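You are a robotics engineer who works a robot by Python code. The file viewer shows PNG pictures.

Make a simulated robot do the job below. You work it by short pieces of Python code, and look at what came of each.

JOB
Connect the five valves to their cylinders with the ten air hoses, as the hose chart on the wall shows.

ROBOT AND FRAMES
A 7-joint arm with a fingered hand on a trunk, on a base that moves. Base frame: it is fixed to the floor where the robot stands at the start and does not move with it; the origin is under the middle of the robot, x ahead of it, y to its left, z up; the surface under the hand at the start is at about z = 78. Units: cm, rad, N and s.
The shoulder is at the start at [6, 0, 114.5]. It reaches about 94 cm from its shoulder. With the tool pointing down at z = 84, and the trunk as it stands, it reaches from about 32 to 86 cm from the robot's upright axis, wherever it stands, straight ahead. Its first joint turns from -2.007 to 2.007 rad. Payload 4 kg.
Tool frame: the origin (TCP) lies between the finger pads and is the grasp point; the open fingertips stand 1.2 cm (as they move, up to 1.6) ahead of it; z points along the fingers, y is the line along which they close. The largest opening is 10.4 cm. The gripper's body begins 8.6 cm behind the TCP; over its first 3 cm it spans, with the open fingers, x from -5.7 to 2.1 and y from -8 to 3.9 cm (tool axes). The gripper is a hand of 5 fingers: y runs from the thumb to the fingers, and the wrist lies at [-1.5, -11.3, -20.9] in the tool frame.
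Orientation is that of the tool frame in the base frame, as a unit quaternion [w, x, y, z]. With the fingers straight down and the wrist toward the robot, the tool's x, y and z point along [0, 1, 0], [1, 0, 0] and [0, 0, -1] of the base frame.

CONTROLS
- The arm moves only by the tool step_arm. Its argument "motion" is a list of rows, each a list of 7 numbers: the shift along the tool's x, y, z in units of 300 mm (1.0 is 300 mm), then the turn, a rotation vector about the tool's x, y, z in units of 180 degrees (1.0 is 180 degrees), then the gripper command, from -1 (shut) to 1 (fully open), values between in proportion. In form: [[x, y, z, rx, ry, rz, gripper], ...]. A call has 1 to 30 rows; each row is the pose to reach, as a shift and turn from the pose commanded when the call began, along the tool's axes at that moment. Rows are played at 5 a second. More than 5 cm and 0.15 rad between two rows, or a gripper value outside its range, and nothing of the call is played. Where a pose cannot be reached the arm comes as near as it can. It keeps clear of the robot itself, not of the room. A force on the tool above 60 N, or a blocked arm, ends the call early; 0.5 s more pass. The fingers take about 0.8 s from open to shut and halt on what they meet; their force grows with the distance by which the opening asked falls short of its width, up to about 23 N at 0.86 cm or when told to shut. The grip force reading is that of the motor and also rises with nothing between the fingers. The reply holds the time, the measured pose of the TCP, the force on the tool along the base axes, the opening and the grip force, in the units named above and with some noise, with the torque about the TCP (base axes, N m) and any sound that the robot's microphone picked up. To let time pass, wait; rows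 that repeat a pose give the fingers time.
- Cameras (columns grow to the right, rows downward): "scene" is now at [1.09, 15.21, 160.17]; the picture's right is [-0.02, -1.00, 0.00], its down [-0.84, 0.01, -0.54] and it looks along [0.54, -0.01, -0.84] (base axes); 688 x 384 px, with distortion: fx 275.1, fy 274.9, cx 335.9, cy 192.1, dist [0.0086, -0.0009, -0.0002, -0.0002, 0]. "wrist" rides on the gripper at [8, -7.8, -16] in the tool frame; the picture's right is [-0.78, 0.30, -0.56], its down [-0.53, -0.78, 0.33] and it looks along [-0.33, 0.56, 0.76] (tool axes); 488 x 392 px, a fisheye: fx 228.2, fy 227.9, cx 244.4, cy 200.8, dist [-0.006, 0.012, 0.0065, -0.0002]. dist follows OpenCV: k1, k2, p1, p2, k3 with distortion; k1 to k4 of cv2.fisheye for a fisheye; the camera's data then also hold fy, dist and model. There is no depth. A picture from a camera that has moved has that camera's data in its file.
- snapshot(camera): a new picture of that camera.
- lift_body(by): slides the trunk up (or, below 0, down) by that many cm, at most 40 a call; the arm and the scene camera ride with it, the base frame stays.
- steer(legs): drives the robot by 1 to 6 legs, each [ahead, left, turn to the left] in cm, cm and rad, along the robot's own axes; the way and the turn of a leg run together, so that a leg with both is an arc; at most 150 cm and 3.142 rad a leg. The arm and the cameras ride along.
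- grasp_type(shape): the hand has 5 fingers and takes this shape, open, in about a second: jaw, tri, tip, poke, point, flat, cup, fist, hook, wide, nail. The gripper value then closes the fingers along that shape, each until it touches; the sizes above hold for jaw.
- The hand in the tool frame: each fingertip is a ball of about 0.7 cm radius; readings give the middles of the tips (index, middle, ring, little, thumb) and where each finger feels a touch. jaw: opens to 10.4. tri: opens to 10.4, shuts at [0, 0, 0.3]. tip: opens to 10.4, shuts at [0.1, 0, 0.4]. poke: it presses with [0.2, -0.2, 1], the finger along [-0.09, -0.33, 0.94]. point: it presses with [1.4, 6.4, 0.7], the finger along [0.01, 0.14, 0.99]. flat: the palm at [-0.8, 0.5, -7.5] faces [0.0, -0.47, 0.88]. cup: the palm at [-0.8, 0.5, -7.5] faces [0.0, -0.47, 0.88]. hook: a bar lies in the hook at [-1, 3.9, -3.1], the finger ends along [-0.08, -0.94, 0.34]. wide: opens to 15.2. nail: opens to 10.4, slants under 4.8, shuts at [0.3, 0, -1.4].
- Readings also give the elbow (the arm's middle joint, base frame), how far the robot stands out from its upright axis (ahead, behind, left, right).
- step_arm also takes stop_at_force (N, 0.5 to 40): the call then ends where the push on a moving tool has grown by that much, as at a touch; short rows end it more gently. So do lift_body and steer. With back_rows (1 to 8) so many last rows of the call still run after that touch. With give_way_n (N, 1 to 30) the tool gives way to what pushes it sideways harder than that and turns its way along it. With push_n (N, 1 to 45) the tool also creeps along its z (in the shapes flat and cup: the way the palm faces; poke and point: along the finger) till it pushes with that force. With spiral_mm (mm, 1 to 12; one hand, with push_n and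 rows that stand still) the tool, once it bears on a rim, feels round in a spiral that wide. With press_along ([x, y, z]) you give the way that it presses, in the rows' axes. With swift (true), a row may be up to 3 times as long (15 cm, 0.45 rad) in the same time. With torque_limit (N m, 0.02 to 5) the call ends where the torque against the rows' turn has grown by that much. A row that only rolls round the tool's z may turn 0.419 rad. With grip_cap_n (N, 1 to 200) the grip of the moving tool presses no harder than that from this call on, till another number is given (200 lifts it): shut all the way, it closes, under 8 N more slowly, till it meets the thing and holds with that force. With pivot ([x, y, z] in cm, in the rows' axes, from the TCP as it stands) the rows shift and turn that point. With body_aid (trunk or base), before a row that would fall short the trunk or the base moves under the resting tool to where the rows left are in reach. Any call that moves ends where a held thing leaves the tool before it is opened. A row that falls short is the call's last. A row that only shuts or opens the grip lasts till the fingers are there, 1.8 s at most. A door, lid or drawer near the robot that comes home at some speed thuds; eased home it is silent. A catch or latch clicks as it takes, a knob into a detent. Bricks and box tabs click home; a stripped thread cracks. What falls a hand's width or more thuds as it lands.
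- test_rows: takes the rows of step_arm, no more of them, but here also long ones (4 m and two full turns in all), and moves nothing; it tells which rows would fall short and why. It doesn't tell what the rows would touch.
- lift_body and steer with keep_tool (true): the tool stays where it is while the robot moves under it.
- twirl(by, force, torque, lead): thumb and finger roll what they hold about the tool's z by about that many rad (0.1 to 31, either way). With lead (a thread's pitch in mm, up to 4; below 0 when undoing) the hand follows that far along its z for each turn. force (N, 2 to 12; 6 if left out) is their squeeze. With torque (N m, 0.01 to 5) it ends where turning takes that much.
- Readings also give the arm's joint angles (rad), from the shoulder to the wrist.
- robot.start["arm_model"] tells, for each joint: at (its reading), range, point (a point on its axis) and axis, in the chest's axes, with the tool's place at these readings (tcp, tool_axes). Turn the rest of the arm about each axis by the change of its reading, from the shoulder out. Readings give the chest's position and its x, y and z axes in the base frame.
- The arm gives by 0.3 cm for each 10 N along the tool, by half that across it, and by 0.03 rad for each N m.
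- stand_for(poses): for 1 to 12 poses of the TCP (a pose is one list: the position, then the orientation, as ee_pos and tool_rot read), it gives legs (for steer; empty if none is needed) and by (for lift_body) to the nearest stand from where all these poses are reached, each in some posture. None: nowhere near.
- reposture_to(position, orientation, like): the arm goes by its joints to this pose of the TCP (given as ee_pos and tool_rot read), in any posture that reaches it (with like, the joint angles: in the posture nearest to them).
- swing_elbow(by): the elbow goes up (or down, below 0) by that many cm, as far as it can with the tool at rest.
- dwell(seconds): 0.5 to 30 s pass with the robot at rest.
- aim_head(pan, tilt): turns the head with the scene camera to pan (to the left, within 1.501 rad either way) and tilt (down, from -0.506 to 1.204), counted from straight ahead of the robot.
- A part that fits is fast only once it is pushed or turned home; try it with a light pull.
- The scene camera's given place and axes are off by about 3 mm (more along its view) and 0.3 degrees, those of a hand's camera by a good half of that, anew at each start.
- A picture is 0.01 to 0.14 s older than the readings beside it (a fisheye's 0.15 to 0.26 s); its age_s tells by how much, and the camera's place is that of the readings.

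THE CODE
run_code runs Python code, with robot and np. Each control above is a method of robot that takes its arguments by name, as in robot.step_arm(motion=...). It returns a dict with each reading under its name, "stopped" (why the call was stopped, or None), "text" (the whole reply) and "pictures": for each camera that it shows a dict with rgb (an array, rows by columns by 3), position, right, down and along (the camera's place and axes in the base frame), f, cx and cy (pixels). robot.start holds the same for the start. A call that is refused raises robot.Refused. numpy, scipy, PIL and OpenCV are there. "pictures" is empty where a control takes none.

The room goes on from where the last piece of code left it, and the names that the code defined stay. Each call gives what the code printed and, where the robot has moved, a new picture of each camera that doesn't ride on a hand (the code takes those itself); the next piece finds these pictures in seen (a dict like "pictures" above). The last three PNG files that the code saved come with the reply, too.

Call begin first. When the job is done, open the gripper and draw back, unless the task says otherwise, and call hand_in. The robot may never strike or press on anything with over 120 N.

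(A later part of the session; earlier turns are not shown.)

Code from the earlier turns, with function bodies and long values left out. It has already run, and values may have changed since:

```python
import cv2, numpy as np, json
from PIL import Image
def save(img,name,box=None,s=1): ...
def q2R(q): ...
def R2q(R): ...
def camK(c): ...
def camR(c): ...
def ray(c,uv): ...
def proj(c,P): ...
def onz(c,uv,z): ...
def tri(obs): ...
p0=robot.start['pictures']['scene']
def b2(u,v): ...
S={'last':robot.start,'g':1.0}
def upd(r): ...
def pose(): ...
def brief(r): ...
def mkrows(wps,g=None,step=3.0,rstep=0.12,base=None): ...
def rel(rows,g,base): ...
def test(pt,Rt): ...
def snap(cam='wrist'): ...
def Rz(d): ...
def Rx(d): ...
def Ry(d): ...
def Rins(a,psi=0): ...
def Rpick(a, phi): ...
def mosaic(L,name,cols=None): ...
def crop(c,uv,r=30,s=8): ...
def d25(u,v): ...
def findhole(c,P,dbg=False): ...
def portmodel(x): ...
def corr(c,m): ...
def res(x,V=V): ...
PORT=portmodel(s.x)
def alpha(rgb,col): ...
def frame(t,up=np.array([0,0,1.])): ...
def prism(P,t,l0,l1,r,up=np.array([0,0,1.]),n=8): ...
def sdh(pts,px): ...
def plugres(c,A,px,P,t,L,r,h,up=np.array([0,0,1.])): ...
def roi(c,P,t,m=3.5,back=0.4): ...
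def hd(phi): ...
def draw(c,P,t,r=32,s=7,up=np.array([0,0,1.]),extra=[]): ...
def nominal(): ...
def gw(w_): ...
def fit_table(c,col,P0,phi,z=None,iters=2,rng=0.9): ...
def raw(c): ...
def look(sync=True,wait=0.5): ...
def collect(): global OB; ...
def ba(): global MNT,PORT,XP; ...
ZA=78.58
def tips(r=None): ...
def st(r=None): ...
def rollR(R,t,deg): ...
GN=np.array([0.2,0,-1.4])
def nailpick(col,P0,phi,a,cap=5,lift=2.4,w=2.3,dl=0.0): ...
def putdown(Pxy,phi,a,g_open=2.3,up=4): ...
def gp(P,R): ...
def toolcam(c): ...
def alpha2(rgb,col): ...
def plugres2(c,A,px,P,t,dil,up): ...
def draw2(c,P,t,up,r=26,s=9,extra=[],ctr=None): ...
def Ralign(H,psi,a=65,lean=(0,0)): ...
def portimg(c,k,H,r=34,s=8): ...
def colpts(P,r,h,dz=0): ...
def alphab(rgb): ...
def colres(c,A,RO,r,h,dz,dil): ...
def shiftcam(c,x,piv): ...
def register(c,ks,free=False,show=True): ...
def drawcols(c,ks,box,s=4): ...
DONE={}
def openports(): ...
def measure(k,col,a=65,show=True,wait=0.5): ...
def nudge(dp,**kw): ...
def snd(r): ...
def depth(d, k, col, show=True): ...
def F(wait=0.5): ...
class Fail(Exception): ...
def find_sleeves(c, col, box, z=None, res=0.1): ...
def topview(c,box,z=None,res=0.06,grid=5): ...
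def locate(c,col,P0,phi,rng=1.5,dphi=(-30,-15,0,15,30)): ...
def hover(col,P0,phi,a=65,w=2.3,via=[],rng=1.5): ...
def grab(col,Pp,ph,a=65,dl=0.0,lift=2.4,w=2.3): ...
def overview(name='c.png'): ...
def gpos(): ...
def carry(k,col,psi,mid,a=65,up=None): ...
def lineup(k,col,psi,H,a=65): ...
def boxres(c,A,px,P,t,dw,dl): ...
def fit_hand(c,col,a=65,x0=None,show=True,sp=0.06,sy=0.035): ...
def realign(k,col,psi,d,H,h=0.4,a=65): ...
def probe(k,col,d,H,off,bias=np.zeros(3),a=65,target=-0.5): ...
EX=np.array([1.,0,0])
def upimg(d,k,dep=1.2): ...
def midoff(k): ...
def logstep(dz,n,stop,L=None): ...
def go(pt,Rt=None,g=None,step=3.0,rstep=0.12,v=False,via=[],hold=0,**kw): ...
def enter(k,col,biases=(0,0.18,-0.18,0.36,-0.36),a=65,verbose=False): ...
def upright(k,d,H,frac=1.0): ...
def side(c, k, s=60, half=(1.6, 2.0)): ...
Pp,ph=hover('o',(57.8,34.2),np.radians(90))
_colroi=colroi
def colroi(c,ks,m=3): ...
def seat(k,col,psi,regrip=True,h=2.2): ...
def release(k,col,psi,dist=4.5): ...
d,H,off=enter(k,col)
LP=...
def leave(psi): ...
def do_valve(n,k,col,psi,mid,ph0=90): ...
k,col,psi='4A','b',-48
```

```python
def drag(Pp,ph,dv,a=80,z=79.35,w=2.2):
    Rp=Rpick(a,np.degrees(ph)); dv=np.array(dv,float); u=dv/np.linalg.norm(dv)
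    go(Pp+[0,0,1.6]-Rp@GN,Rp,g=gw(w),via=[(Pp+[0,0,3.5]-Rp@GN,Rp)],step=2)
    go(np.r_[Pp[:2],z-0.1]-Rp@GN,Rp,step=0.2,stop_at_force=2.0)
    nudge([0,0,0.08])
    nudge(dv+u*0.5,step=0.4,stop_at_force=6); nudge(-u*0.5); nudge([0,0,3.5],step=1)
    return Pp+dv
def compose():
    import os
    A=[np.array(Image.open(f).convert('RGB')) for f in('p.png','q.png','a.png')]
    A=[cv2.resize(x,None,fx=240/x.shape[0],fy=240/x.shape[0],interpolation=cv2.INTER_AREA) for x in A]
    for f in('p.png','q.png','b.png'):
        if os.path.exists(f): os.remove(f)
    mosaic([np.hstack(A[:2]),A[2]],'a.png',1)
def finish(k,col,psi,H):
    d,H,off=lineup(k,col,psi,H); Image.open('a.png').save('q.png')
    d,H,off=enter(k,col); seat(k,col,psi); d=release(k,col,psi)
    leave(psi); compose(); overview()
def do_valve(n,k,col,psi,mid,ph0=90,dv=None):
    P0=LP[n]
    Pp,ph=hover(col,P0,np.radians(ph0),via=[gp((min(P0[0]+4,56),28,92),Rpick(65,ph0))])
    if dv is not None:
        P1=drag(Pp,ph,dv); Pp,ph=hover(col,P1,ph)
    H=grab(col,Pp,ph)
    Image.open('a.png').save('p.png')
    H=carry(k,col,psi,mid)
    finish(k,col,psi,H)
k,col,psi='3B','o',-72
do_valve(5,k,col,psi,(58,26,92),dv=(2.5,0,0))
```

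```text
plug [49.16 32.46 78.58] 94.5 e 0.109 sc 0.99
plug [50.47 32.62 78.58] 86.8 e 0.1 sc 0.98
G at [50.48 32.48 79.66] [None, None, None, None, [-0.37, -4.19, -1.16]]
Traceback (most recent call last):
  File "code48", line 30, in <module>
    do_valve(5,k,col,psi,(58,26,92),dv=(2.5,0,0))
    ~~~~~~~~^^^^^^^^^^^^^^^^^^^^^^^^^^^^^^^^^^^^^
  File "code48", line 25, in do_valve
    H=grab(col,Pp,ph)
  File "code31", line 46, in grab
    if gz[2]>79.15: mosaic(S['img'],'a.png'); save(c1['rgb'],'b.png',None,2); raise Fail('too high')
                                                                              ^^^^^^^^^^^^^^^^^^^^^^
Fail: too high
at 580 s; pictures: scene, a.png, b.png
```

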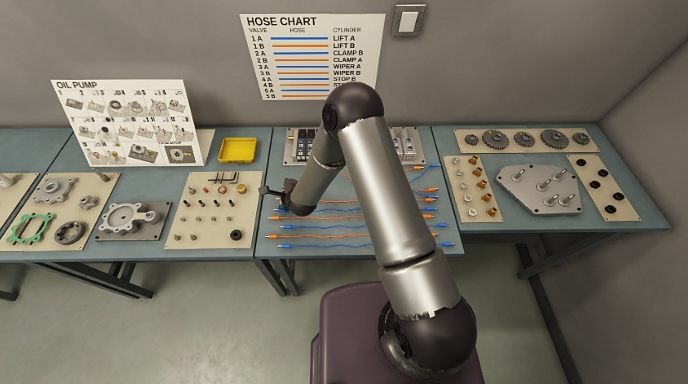

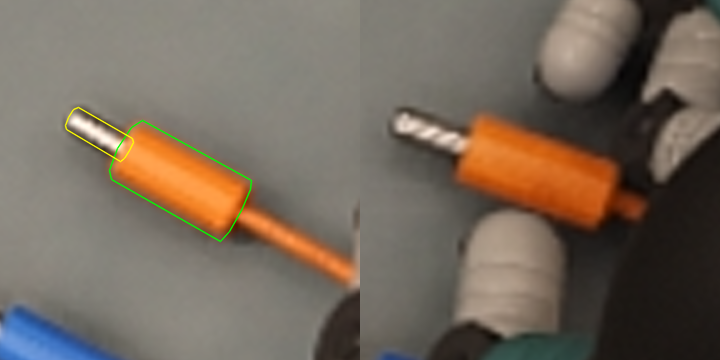

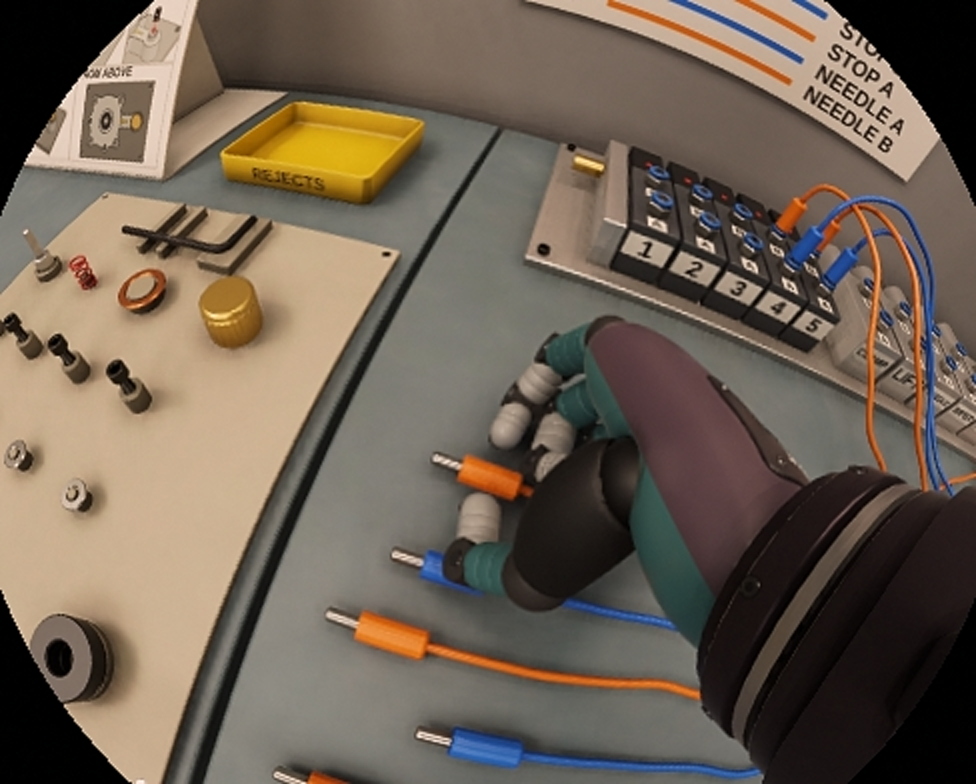

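```python
def slide(dv,n=4):
    dv=np.array(dv,float); u=dv/np.linalg.norm(dv); dv=dv+u*0.5
    for i in range(n):
        nudge([0,0,0.05]); nudge(dv/n,step=0.4,stop_at_force=6)
        z=gpos()[2]
        if z>79.05: nudge([0,0,79.0-z],step=0.15,stop_at_force=1.5)
    nudge(-u*0.5); nudge([0,0,3.5],step=1)
def drag(Pp,ph,dv,a=80,w=2.2):
    Rp=Rpick(a,np.degrees(ph))
    go(Pp+[0,0,1.7]-Rp@GN,Rp,g=gw(w),via=[(Pp+[0,0,3.5]-Rp@GN,Rp)],step=2)
    go(np.r_[Pp[:2],79.0]-Rp@GN,Rp,step=0.2,stop_at_force=1.5)
    slide(dv,max(3,int(np.linalg.norm(dv)/0.8))); return Pp+dv
slide((2.8,0,0))
Pp,ph=hover(col,(53,32.6),np.radians(85),rng=2.0)
H=grab(col,Pp,ph); Image.open('a.png').save('p.png')
H=carry(k,col,psi,(58,26,92)); finish(k,col,psi,H)
```

```text
plug [52.85 32.14 78.58] 74.1 e 0.098 sc 0.99
G at [52.87 32.21 78.89] [None, None, None, None, [-0.2, -2.11, -0.69]]
z idx 80.93 th 81.11 tips [ 0.4   0.94 -1.29] [ 0.18 -1.29 -1.59] touch [[0.32, 0.47, -1.23], None, None, None, [0.2, -0.78, -1.3]] w 0.57 gf 4.6 F [0.35, -0.32, -0.63]
hand: along -0.14 out 0.20 y -0.07 pitch 2.7 yaw -2.0 dil 0.45 1.95 e 0.129 tip [ 2.34 -0.34 -0.13]
z idx 91.77 th 92.04 tips [ 0.35  0.75 -1.32] [ 0.18 -1.29 -1.59] touch [[0.3, 0.42, -1.17], None, None, None, [0.18, -0.69, -1.3]] w 0.53 gf 4.7 F [-0.17, -0.16, -0.46]
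hand: along -0.03 out 0.20 y -0.06 pitch -2.6 yaw 1.8 dil -0.33 1.37 e 0.177 tip [ 2.51 -0.24 -0.31]
hand: along -0.05 out 0.20 y -0.04 pitch -1.6 yaw 1.0 dil -0.36 1.03 e 0.110 tip [ 2.47 -0.26 -0.28]
reg [ 0.01 -0.21  0.01] [0.4 0.8 3.7] [-0.72  0.69  0.34 -0.  ] 5 e 0.136
tip-port [-0.01  0.02  0.43] axis [-0.01 -0.   -1.  ] F [-0.23, -0.3, -0.26]
bias 0 0.12/-0.1 0.09/2.6 0.07/5.1 off [-0.08  0.09  0.07] F [0.53 0.01 5.12] along -0.23 pitch -2.1 yaw 1.4 e 0.11 w 0.59
bias 0.18 0.08/0.1 -0.05/0.4 -0.10/1.7 -0.18/4.2 -0.19/7.5 off [ 0.29 -0.23 -0.19] F [ 0.67 -0.23  7.49] along -0.31 pitch -2.4 yaw 1.7 e 0.13 w 0.49
bias -0.18 0.08/0.3 0.06/2.8 0.05/4.2 off [-0.09  0.13  0.05] F [ 1.03 -0.1   4.22] along -0.29 pitch -6.8 yaw 4.8 e 0.11 w 0.57
bias 0.36 0.13/-0.2 -0.03/0.1 -0.16/1.4 -0.17/5.6 -0.20/7.8 off [ 0.28 -0.33 -0.2 ] F [-0.93 -0.34  7.75] along -0.39 pitch -6.5 yaw 4.7 e 0.12 w 0.44
bias -0.36 0.06/0.5 0.05/1.9 0.01/5.7 off [-0.13 -0.02  0.01] F [ 0.63 -0.89  5.67] along -0.34 pitch -5.7 yaw 4.2 e 0.12 w 0.46
Traceback (most recent call last):
  File "code49", line 17, in <module>
    H=carry(k,col,psi,(58,26,92)); finish(k,col,psi,H)
                                   ~~~~~~^^^^^^^^^^^^^
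  File "code48", line 18, in finish
    d,H,off=enter(k,col); seat(k,col,psi); d=release(k,col,psi)
            ~~~~~^^^^^^^
  File "code39", line 25, in enter
    raise Fail('no hole')
Fail: no hole
at 665 s; pictures: scene, b.png, q.png, a.png
```

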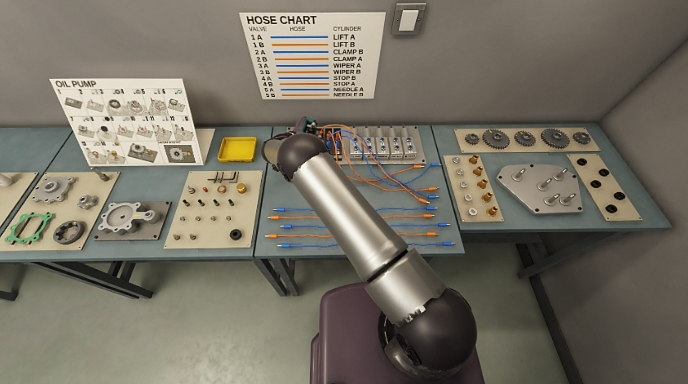

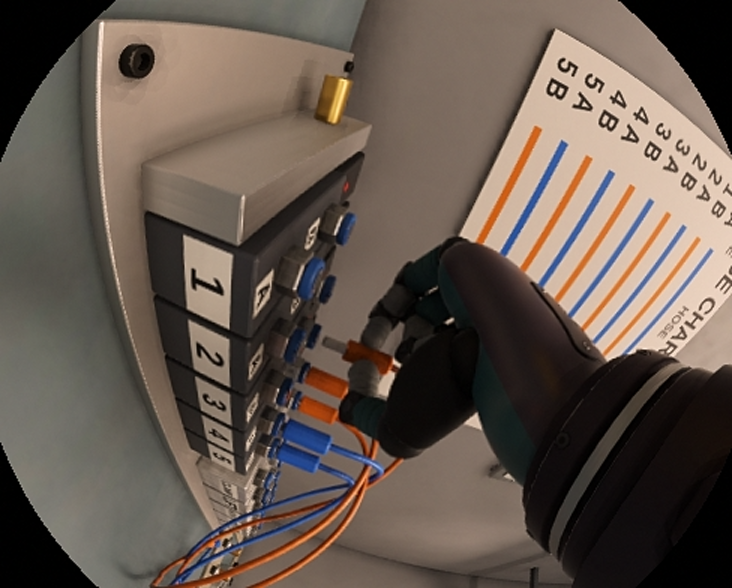

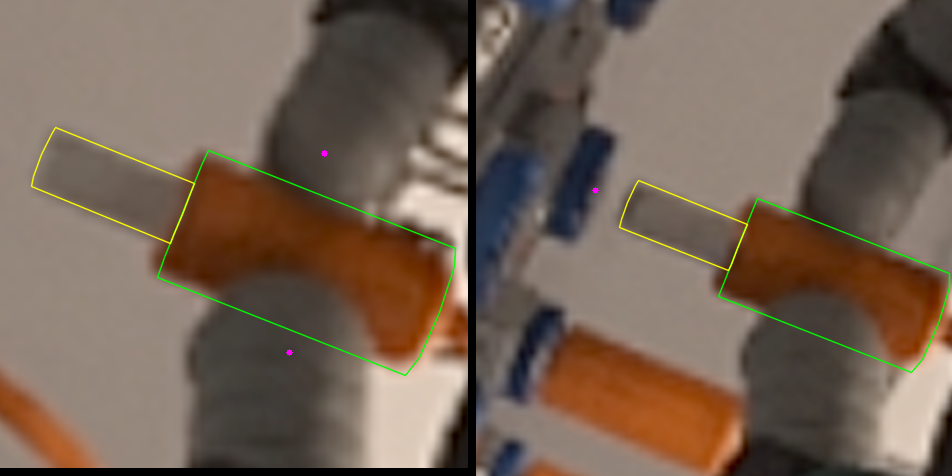

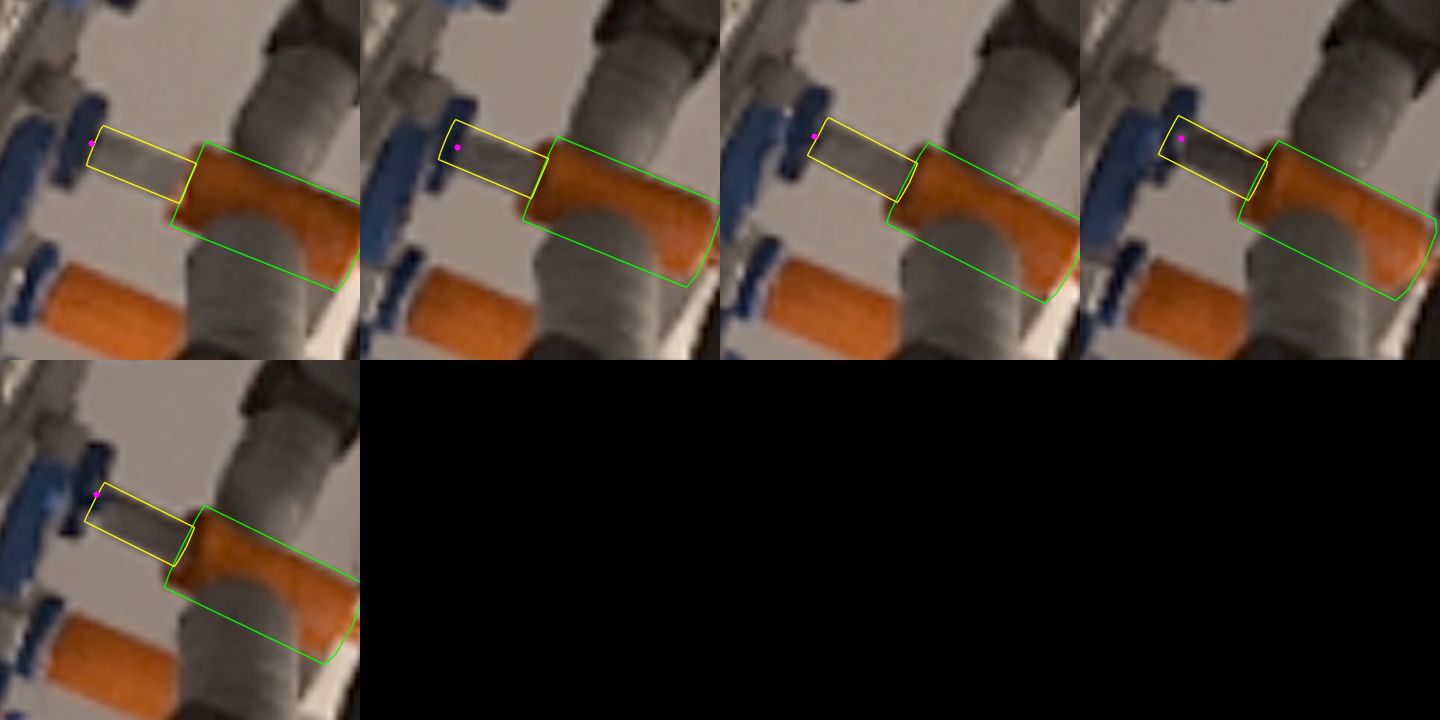

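```python
def enter(k,col,biases=(0,0.22,-0.2,0.42,-0.38,0.6),a=65):
    L=[]; S['cur']=None
    for b in biases:
        d,H,off=measure(k,col,a,show=False)
        if off[2]<0.2:
            nudge([0,0,0.35-off[2]+max(0,d['r']['mean force'][2])/17],step=0.25); d,H,off=measure(k,col,a,show=False)
        v=PORT[k]-d['position']; v[2]=0; v/=np.linalg.norm(v)
        for j in range(2):
            e=(v*b-off)*[1,1,0]
            if np.linalg.norm(e)<0.05: break
            nudge(e); d,H,off=measure(k,col,a,show=False)
        z=off[2]; log=[]; f=np.zeros(3); fixes=0
        for i in range(12):
            dz=(-0.12 if z>-0.1 else -0.18) if i else -max(z-0.1,0.1)
            if f[2]<5.2: r=nudge([0,0,dz],step=0.1,**({} if i else dict(stop_at_force=5)))
            d,H,off=measure(k,col,a,show=False); f=np.array(d['r']['mean force']); z=off[2]
            p,R=d['pose']; ctr=(p+R@H['P']-PORT[k])*[1,1,0]
            log.append(f"{z:.2f}/{f[2]:.1f}")
            if z<=-0.45: break
            if z>-0.04 and f[2]>2.3: break
            if z<=-0.1 and f[2]>1.3:
                e=-ctr*0.7+np.r_[f[:2],0]*0.03*(np.linalg.norm(f[:2])>0.8)
                if np.linalg.norm(e)>0.05:
                    e*=min(1,0.25/np.linalg.norm(e)); nudge(e,step=0.1); log.append(f"[{e[0]:.2f},{e[1]:.2f}]")
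                elif f[2]>5.2:
                    fixes+=1
                    if fixes>2: break
                    f=f*0
            elif f[2]>5.2: break
        print('bias',b,' '.join(log),'off',off,'F',f,f"along {H['x'][0]:.2f} y {H['x'][2]:.2f} pitch {np.degrees(H['x'][3]):.1f} yaw {np.degrees(H['x'][4]):.1f} e {H['e']:.2f} w {d['r']['width']}")
        L.append(portimg(d,k,H,r=30,s=6)); mosaic(L,'a.png',4); S['L']=L[-1:]
        if z<=-0.38: return d,H,off
        if z<-0.12: raise Fail('wedged')
        if H['e']>0.25 or abs(H['x'][0])>0.7: raise Fail('plug shifted')
    raise Fail('no hole')
d,H,off=enter(k,col,(0.42,0.6,0.25))
```

```text
bias 0.42 0.10/0.1 0.06/0.8 0.05/2.6 off [ 0.16 -0.46  0.05] F [-0.08 -0.03  2.56] along -0.34 y -0.18 pitch -8.3 yaw 5.9 e 0.12 w 0.45
bias 0.6 0.16/-0.0 0.06/-0.0 0.06/2.2 0.05/3.2 off [ 0.44 -0.45  0.05] F [0.32 0.   3.24] along -0.36 y -0.23 pitch -9.3 yaw 6.7 e 0.12 w 0.48
bias 0.25 0.13/0.0 0.03/0.5 -0.02/0.5 -0.19/0.5 -0.20/3.6 [-0.03,0.25] -0.24/5.9 [-0.13,0.21] -0.25/5.0 -0.27/5.6 [0.04,0.07] -0.30/6.4 -0.29/7.5 -0.42/6.3 [-0.02,0.08] -0.46/6.1 off [-0.09  0.12 -0.46] F [-2.33  0.22  6.11] along -0.81 y -0.30 pitch -3.5 yaw 2.9 e 0.15 w 0.39
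at 704 s; pictures: scene, a.png
```

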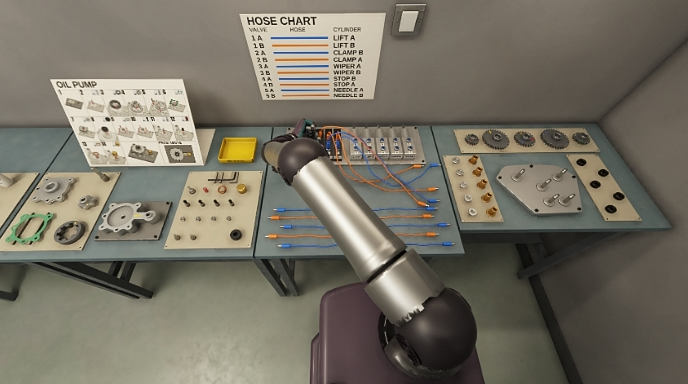

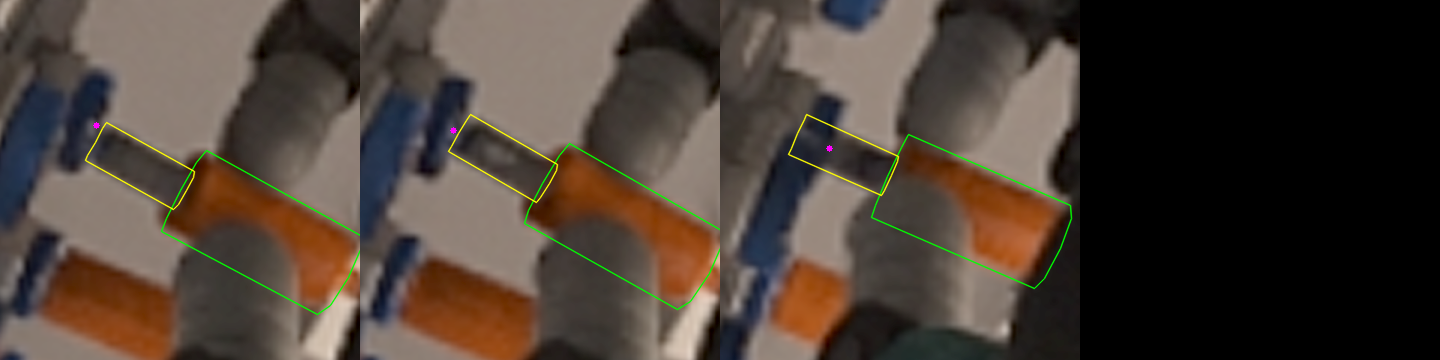

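```python
for i in range(3):
    f=F(); nudge(np.r_[f[:2]*0.05,-0.08],step=0.1); d,H,off=measure(k,col,show=False); print(off,d['r']['mean force'],H['x'][0])
    if off[2]<-0.58 or H['x'][0]<-1.0: break
seat(k,col,psi); d=release(k,col,psi); leave(psi); overview()
```

```text
[-0.23  0.23 -0.49] [-0.56, 0.9, 5.56] -0.7960386084123361
[-0.17  0.12 -0.54] [-1.73, 0.4, 5.59] -0.8660090891610143
[-0.25  0.24 -0.59] [-0.69, 1.18, 4.5] -0.9013243694769034
seal [-2.22  2.03  8.45] depth 0.92 mid [0.01 0.72 0.69]
push 3.7 5.6 8.8 9.2 11.9 14.7 16.1 17.8 18.0 19.4 22.0 [-1.6   2.66 21.99] mid [0.05 0.1  1.1 ] []
Traceback (most recent call last):
  File "code51", line 5, in <module>
    seat(k,col,psi); d=release(k,col,psi); leave(psi); overview()
    ~~~~^^^^^^^^^^^
  File "code46", line 31, in seat
    if not sn: mosaic(L,'a.png'); raise Fail('no snap')
                                  ^^^^^^^^^^^^^^^^^^^^^
Fail: no snap
at 736 s; pictures: scene, a.png
```

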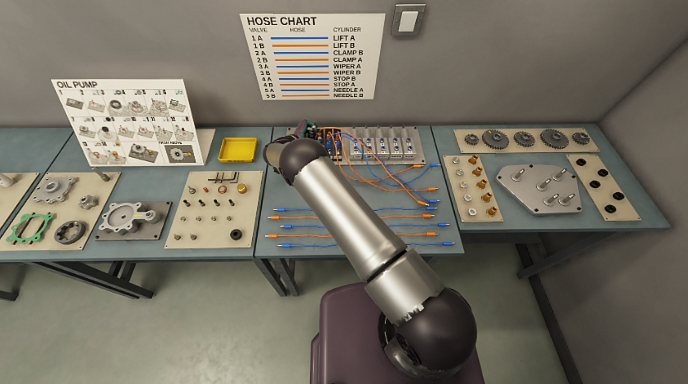

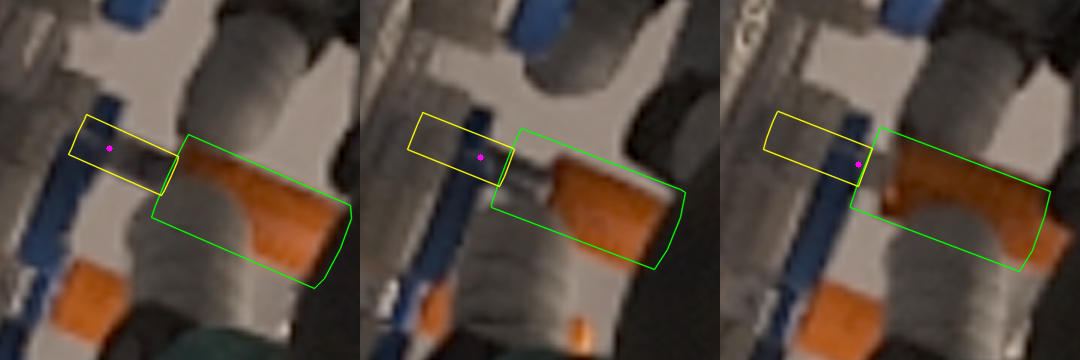

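```python
nudge([0,0,0.9],step=0.2); print(F())
p,R=S['cmd']; r=go(p,R,g=gw(1.9),hold=3)
nudge([0,0,1.0],step=0.3)
d,m=midoff(k); dep=depth(d,k,col); print(m,st())
mosaic([upimg(d,k,dep),side(d,k,82)],'a.png'); save(d['rgb'],'b.png',None,1.5)
```

```text
[1.69 3.82 7.13]
depth 0.82 e 0.257
[ 0.02 -0.28  1.88] z idx 86.18 th 86.36 tips [ 0.29  1.69 -1.41] [ 0.18 -1.73 -1.51] touch [None, [-0.59, 0.44, -2.39], None, None, None] w 1.92 gf 0.0 F [-0.17, 0.88, 0.65]
at 742 s; pictures: scene, a.png, b.png
```

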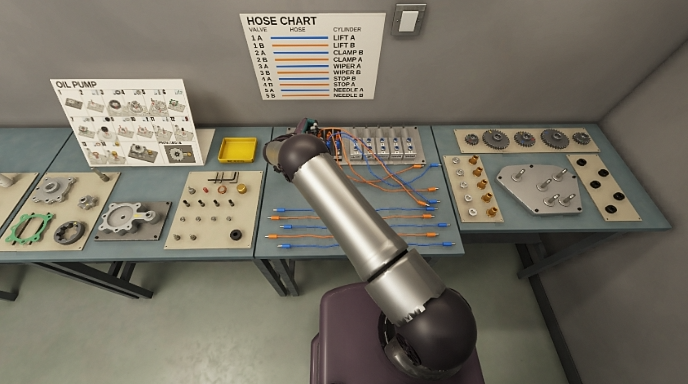

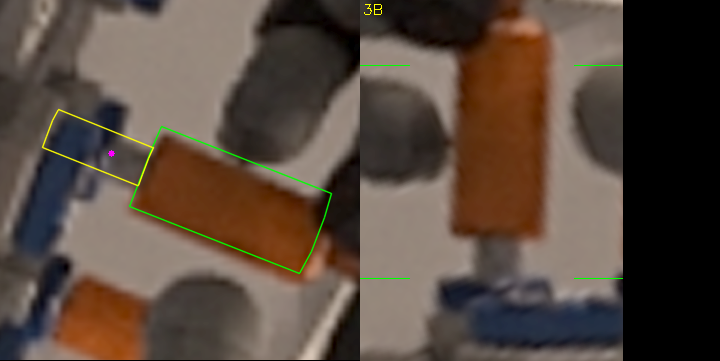

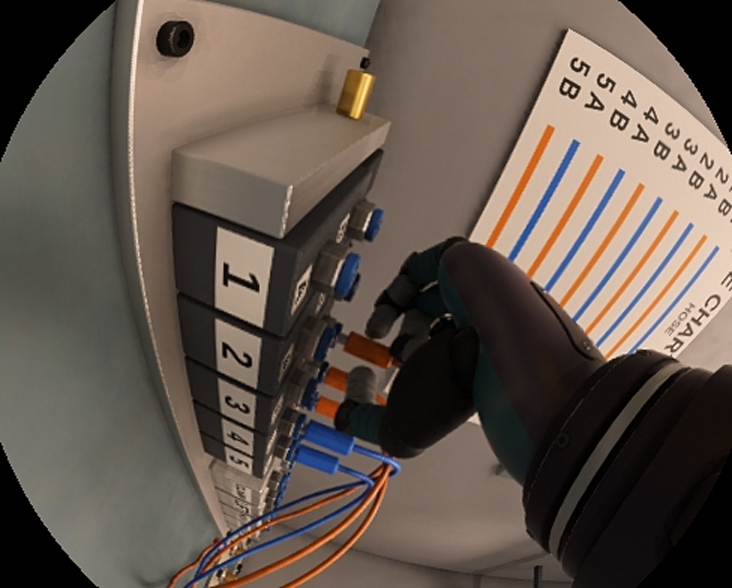

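```python
def gap(d,k,col):
    v=PORT[k]-d['position']; v[2]=0; v/=np.linalg.norm(v); rgt=np.array([v[1],-v[0],0])
    us=np.arange(-0.3,0.31,0.1); zs=np.arange(1.7,0.0,-0.03); U,Z=np.meshgrid(us,zs)
    uv=proj(d,PORT[k]+U.reshape(-1,1)*rgt+Z.reshape(-1,1)*np.array([0,0,1.])).astype(np.float32)
    A=cv2.remap(alpha2(d['rgb'],col).astype(np.float32),uv[:,0].reshape(U.shape),uv[:,1].reshape(U.shape),cv2.INTER_LINEAR)
    pr=np.sort(A,1)[:,-3:].mean(1); on=np.where(pr>0.5)[0]
    if not len(on): return 9.
    i=on[0]
    while i<len(zs)-1 and pr[i]>0.45: i+=1
    return float(zs[i])
def firm(k,col,psi,h=2.2,m=None):
    L=S.setdefault('L',[]); heard=[]
    if m is None: d,m=midoff(k)
    nudge(np.array([0,0,h])-m-0.1*hd(np.radians(psi)),step=0.3)
    d,m=midoff(k); e=(np.array([0,0,h])-m-0.1*hd(np.radians(psi)))
    if np.linalg.norm(e)>0.08: nudge(e,step=0.2)
    p,R=S['cmd']; r=go(p,R,g=-1,hold=5,grip_cap_n=200); log=[]; ns=0; z0=S['cmd'][0][2]
    if r['width']<0.25: raise Fail('regrip empty')
    f=F()
    for i in range(14):
        lat=f[:2]*0.03*(np.linalg.norm(f[:2])>1.5)
        r=nudge(np.r_[lat,-0.2],step=0.1); heard+=snd(r); f=F(); heard+=snd(S['last']); sn=any('snap' in x for x in heard); log.append(f"{f[2]:.1f}"+('*' if sn else ''))
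        ns+=sn
        if (sn and (f[2]>14.5 or ns>=4)) or f[2]>19 or r['stopped']: break
    d,m=midoff(k); L.append(upimg(d,k)); print('push',' '.join(log),f,'mid',m,heard)
    if not sn:
        nudge([0,0,f[2]/17],step=0.2); return False
    log=[]; m0=m
    for i in range(16):
        r=nudge([0,0,0.3 if f[2]>7 else 0.12],step=0.15); f=F(); log.append(f"{f[2]:.1f}")
        if f[2]<-3.5: break
    d,m2=midoff(k); L.append(upimg(d,k)); print('pull',' '.join(log),'mid',m2,snd(r))
    if f[2]>-3.5 or m2[2]-m0[2]>0.5: mosaic(L,'a.png'); raise Fail('pull')
    nudge([0,0,f[2]/22],step=0.2)
    DONE[k]=col; return True
def seat(k,col,psi):
    L=S.setdefault('L',[])
    for i in range(4):
        f=F()
        if f[2]>5.5: break
        r=nudge(np.r_[f[:2]*0.04*(np.linalg.norm(f[:2])>0.8),-0.2],step=0.1)
    nudge([0,0,0.25],step=0.25)
    for tr,h in enumerate((2.2,2.2,2.2)):
        p,R=S['cmd']; r=go(p,R,g=gw(1.8),hold=3)
        d,m=midoff(k)
        if m[2]<1.6: nudge([0,0,2.0-m[2]],step=0.3); d,m=midoff(k)
        g_=gap(d,k,col); L.append(side(d,k,82)); print('open: gap',round(g_,2),'mid',m)
        if g_>1.2: mosaic(L,'a.png'); save(d['rgb'],'b.png',None,2); raise Fail('not standing')
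        if firm(k,col,psi,h=min(max(g_,0.55)+1.65,2.6),m=m): return
    mosaic(L,'a.png'); raise Fail('no snap')
print(gap(d,k,col)); S['L']=[]
print(firm(k,col,psi)); d=release(k,col,psi); print(gap(d,k,col)); leave(psi); overview()
```

```text
0.46999999999999886
push 4.5 7.6 8.9 12.0 8.8* 12.3* 14.2* 16.2* [-1.83 -0.56 16.24] mid [0.07 0.15 1.4 ] ['heard: snap']
pull 11.3 5.4 4.7 3.6 0.9 -0.1 -0.1 -3.0 -4.1 mid [-0.07  0.06  1.84] []
True
0.10999999999999854
at 774 s; pictures: scene, a.png, c.png
```

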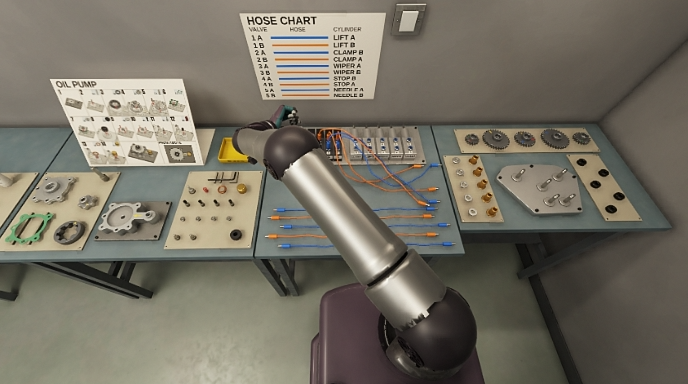

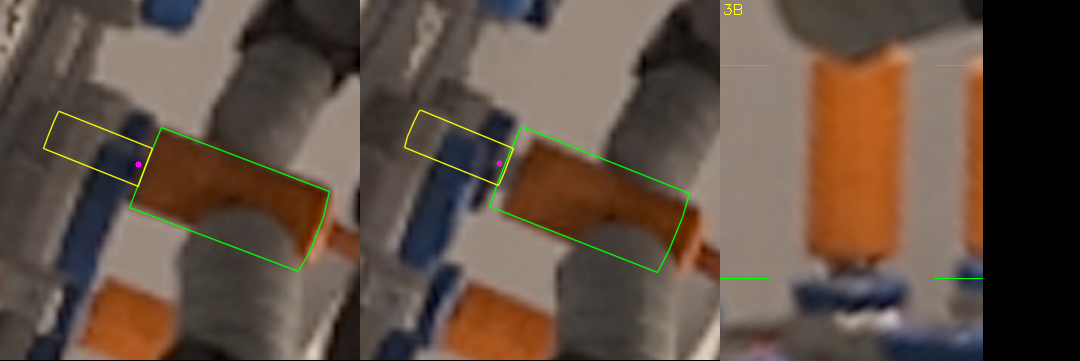

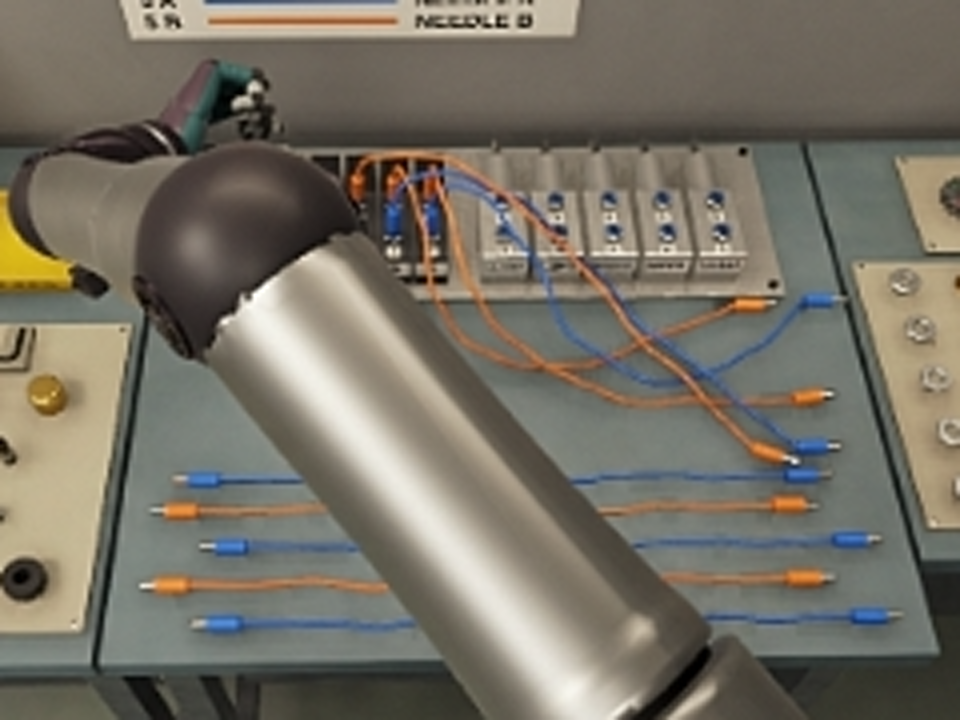

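```python
def regrip(k,col,psi,h=1.9,a=65):
    Ri=Rins(a,psi); u=hd(np.radians(psi))
    go(*gp(PORT[k]-u*4+[0,0,h+1],Ri),g=gw(1.9),step=1.5,via=[gp(PORT[k]-u*6+[0,0,h+5],Ri)])
    d,m=midoff(k); nudge(np.array([0,0,h])-m-u*1.5,step=0.7,stop_at_force=4)
    for i in range(2):
        d,m=midoff(k); nudge(np.array([0,0,h])-m-u*0.1,step=0.4,stop_at_force=4)
    d,m=midoff(k); g0=gap(d,k,col); print('gap',round(g0,2),m); S['L']=[side(d,k,60)]
    p,R=S['cmd']; r=go(p,R,g=-1,hold=5,grip_cap_n=200); print(st())
regrip(k,col,psi)
def lg(dz,n,stop):
    for i in range(n):
        r=nudge([0,0,dz],step=0.1); s1=snd(r); d,m=midoff(k); f=np.array(d['r']['mean force']); g_=gap(d,k,col); print(f"mid {m} F {f} gap {g_:.2f}",s1+snd(d['r']))
        S['L'].append(side(d,k,60))
        if stop(f,g_): break
lg(0.12,10,lambda f,g_:f[2]<-7 or g_>0.42)
mosaic(S['L'],'a.png',8)
```

```text
gap 0.23 [0.03 0.02 1.94]
z idx 85.90 th 86.06 tips [ 0.42  0.92 -1.38] [ 0.29 -1.17 -1.5 ] touch [[0.53, 0.45, -1.08], None, None, None, [0.23, -0.52, -1.25]] w 0.61 gf 23.1 F [0.92, 0.54, 0.52]
mid [-0.15  0.18  1.83] F [ 1.43  1.41 -1.76] gap 0.23 []
mid [-0.14  0.17  1.86] F [ 0.61  0.74 -5.54] gap 0.20 []
mid [-0.1   0.08  1.96] F [ 2.06  1.26 -8.31] gap 0.26 []
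at 786 s; pictures: scene, a.png
```

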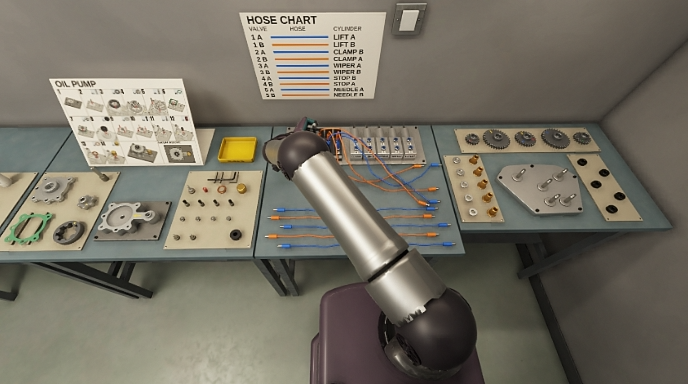

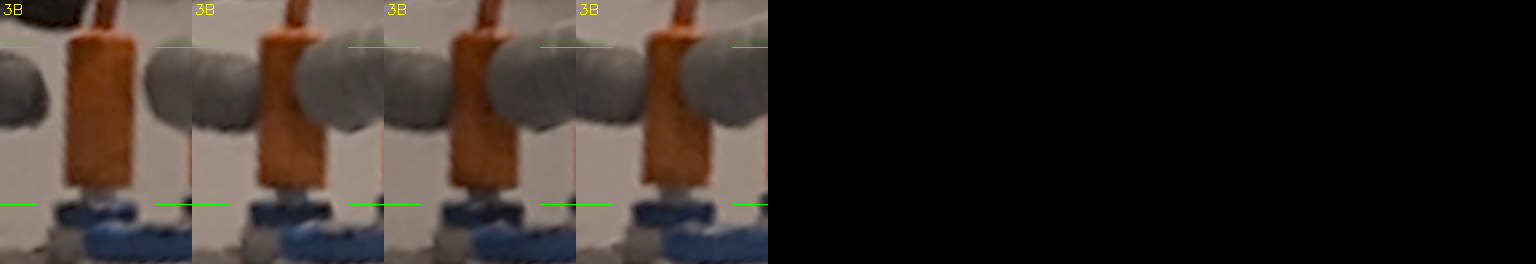

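```python
S['L']=[]
nudge([0,0,-0.3],step=0.15)
lg(-0.15,12,lambda f,g_:f[2]>11)
f=F(); nudge([0,0,(f[2]-2)/19],step=0.2); print(F())
d=release(k,col,psi); print(gap(d,k,col)); leave(psi)
```

```text
mid [-0.04  0.08  1.86] F [0.36 0.57 2.32] gap 0.26 []
mid [-0.01  0.13  1.9 ] F [1.41 0.01 5.25] gap 0.26 []
mid [-0.14  0.2   1.86] F [ 1.09 -0.34  6.95] gap 0.23 []
mid [-0.07  0.19  1.81] F [ 0.82 -0.32  8.66] gap 0.23 []
mid [-0.05  0.2   1.64] F [ 0.54 -0.25  8.77] gap 0.11 []
mid [-0.1   0.23  1.52] F [ 1.29 -0.67  9.62] gap 0.02 []
mid [-0.07  0.26  1.48] F [-1.43 -0.73 13.88] gap 0.02 []
[0.83 0.09 2.69]
0.019999999999998463
at 803 s; pictures: scene
```

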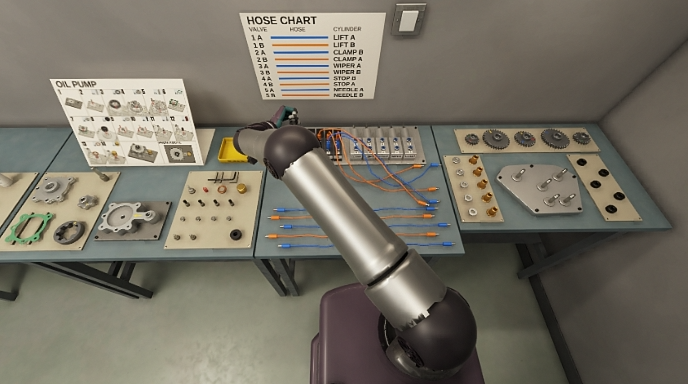

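```python
def home(k,col,fmax=12.5):
    log=[]; f=F()
    for i in range(14):
        r=nudge([0,0,-0.3 if f[2]<3 else -0.15],step=0.1); f=F(); log.append(f"{f[2]:.1f}"+''.join(snd(r)))
        if f[2]>fmax: break
    d,m=midoff(k); print('home',' '.join(log),'gap',round(gap(d,k,col),2),'mid',m)
    nudge([0,0,(f[2]-2.5)/19],step=0.2)
def firm(k,col,psi,h=2.2,m=None):
    L=S.setdefault('L',[]); heard=[]
    if m is None: d,m=midoff(k)
    nudge(np.array([0,0,h])-m-0.1*hd(np.radians(psi)),step=0.3)
    d,m=midoff(k); e=(np.array([0,0,h])-m-0.1*hd(np.radians(psi)))
    if np.linalg.norm(e)>0.08: nudge(e,step=0.2)
    p,R=S['cmd']; r=go(p,R,g=-1,hold=5,grip_cap_n=200); log=[]; ns=0
    if r['width']<0.25: raise Fail('regrip empty')
    f=F()
    for i in range(14):
        lat=f[:2]*0.03*(np.linalg.norm(f[:2])>1.5)
        r=nudge(np.r_[lat,-0.2],step=0.1); heard+=snd(r); f=F(); heard+=snd(S['last']); sn=any('snap' in x for x in heard); log.append(f"{f[2]:.1f}"+('*' if sn else ''))
        ns+=sn
        if (sn and (f[2]>13.5 or ns>=4)) or f[2]>19 or r['stopped']: break
    d,m=midoff(k); L.append(upimg(d,k)); print('push',' '.join(log),f,'mid',m,heard)
    if not sn:
        nudge([0,0,f[2]/17],step=0.2); return False
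    log=[]; m0=m
    for i in range(16):
        r=nudge([0,0,0.3 if f[2]>7 else 0.12],step=0.15); f=F(); log.append(f"{f[2]:.1f}")
        if f[2]<-3.0: break
    d,m2=midoff(k); print('pull',' '.join(log),'mid',m2,snd(r))
    if f[2]>-3.0 or m2[2]-m0[2]>0.6: L.append(upimg(d,k)); mosaic(L,'a.png'); raise Fail('pull')
    home(k,col)
    DONE[k]=col; return True
k,col,psi='4A','b',-36
regrip(k,col,psi); home(k,col); d=release(k,col,psi); leave(psi)
```

```text
gap 0.17 [-0.11  0.06  1.96]
z idx 86.14 th 86.17 tips [ 0.23  0.93 -1.43] [ 0.29 -1.06 -1.62] touch [[0.45, 0.45, -1.0], None, None, None, [0.41, -0.52, -1.27]] w 0.63 gf 22.9 F [0.84, 1.15, 0.26]
home 5.0 8.1 9.6 9.1 12.4 14.5 gap 0.02 mid [-0.1   0.09  1.71]
at 829 s; pictures: scene, a.png
```

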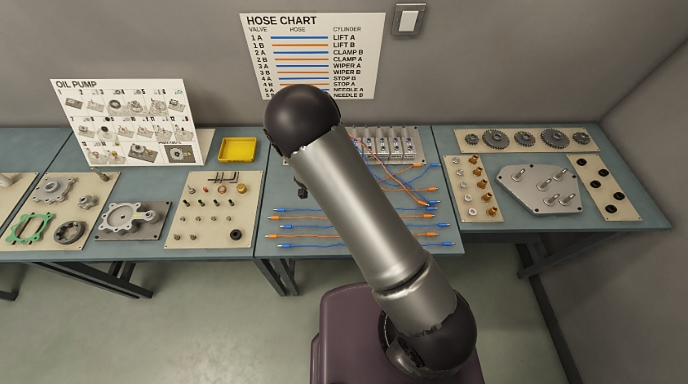

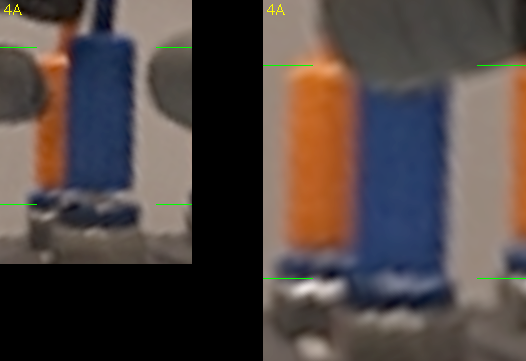

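```python
k,col,psi='3A','b',-55
do_valve(6,k,col,psi,(57,27,92),dv=(3.5,0,0))
```

```text
plug [46.14 32.81 78.58] 89.3 e 0.088 sc 1.0
plug [49.22 32.56 78.58] 78.4 e 0.079 sc 1.0
G at [49.29 32.54 78.89] None
z idx 80.92 th 81.02 tips [ 0.42  0.8  -1.26] [ 0.09 -1.29 -1.52] touch [[0.31, 0.28, -1.18], None, None, None, [0.14, -0.82, -1.21]] w 0.41 gf 10.2 F [-0.1, -0.23, -0.13]
hand: along -0.10 out 0.20 y -0.03 pitch 3.7 yaw -2.8 dil 0.41 2.02 e 0.104 tip [ 2.31 -0.4  -0.03]
z idx 91.55 th 91.86 tips [ 0.56  0.77 -1.32] [ 0.29 -1.31 -1.49] touch [[0.41, 0.21, -1.24], None, None, None, [0.29, -0.74, -1.3]] w 0.41 gf 10.1 F [-0.16, 0.47, -0.33]
hand: along -0.11 out 0.20 y -0.03 pitch -0.6 yaw 0.3 dil -1.28 0.63 e 0.102 tip [ 2.56 -0.29 -0.21]
hand: along -0.07 out 0.20 y -0.01 pitch -1.3 yaw 0.8 dil -0.88 0.79 e 0.101 tip [ 2.61 -0.24 -0.23]
reg [ 0.03 -0.05  0.05] [ 0.6  0.1 -0.5] [-0.75  0.69  0.34 -0.  ] 5 e 0.117
tip-port [-0.01 -0.03  0.44] axis [-0.    0.01 -1.  ] F [0.33, 0.23, -0.01]
bias 0 0.18/-0.3 0.08/0.1 0.06/3.2 off [ 0.01 -0.1   0.06] F [0.2  0.07 3.18] along -0.16 y -0.09 pitch -0.6 yaw 0.2 e 0.11 w 0.44
bias 0.22 0.21/0.1 0.13/0.1 0.10/2.5 off [ 0.24 -0.42  0.1 ] F [0.57 0.15 2.51] along -0.11 y -0.07 pitch 0.5 yaw -0.5 e 0.10 w 0.44
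bias -0.2 0.14/-0.2 0.10/2.0 0.09/2.8 off [-0.25  0.22  0.09] F [0.75 0.39 2.81] along -0.16 y -0.15 pitch -3.1 yaw 2.2 e 0.11 w 0.44
bias 0.42 0.18/-0.1 0.12/2.5 off [ 0.42 -0.24  0.12] F [0.49 0.   2.49] along -0.16 y -0.16 pitch -2.5 yaw 1.7 e 0.11 w 0.43
bias -0.38 0.18/0.0 0.11/0.7 0.09/2.7 off [-0.39  0.18  0.09] F [0.15 0.   2.72] along -0.13 y -0.09 pitch -0.6 yaw 0.3 e 0.11 w 0.43
bias 0.6 0.09/1.4 0.09/2.6 off [ 0.54 -0.29  0.09] F [-0.02 -0.07  2.61] along -0.14 y -0.07 pitch -0.6 yaw 0.3 e 0.11 w 0.44
Traceback (most recent call last):
  File "code57", line 3, in <module>
    do_valve(6,k,col,psi,(57,27,92),dv=(3.5,0,0))
    ~~~~~~~~^^^^^^^^^^^^^^^^^^^^^^^^^^^^^^^^^^^^^
  File "code48", line 28, in do_valve
    finish(k,col,psi,H)
    ~~~~~~^^^^^^^^^^^^^
  File "code48", line 18, in finish
    d,H,off=enter(k,col); seat(k,col,psi); d=release(k,col,psi)
            ~~~~~^^^^^^^
  File "code50", line 36, in enter
    raise Fail('no hole')
Fail: no hole
at 913 s; pictures: scene, b.png, q.png, a.png
```

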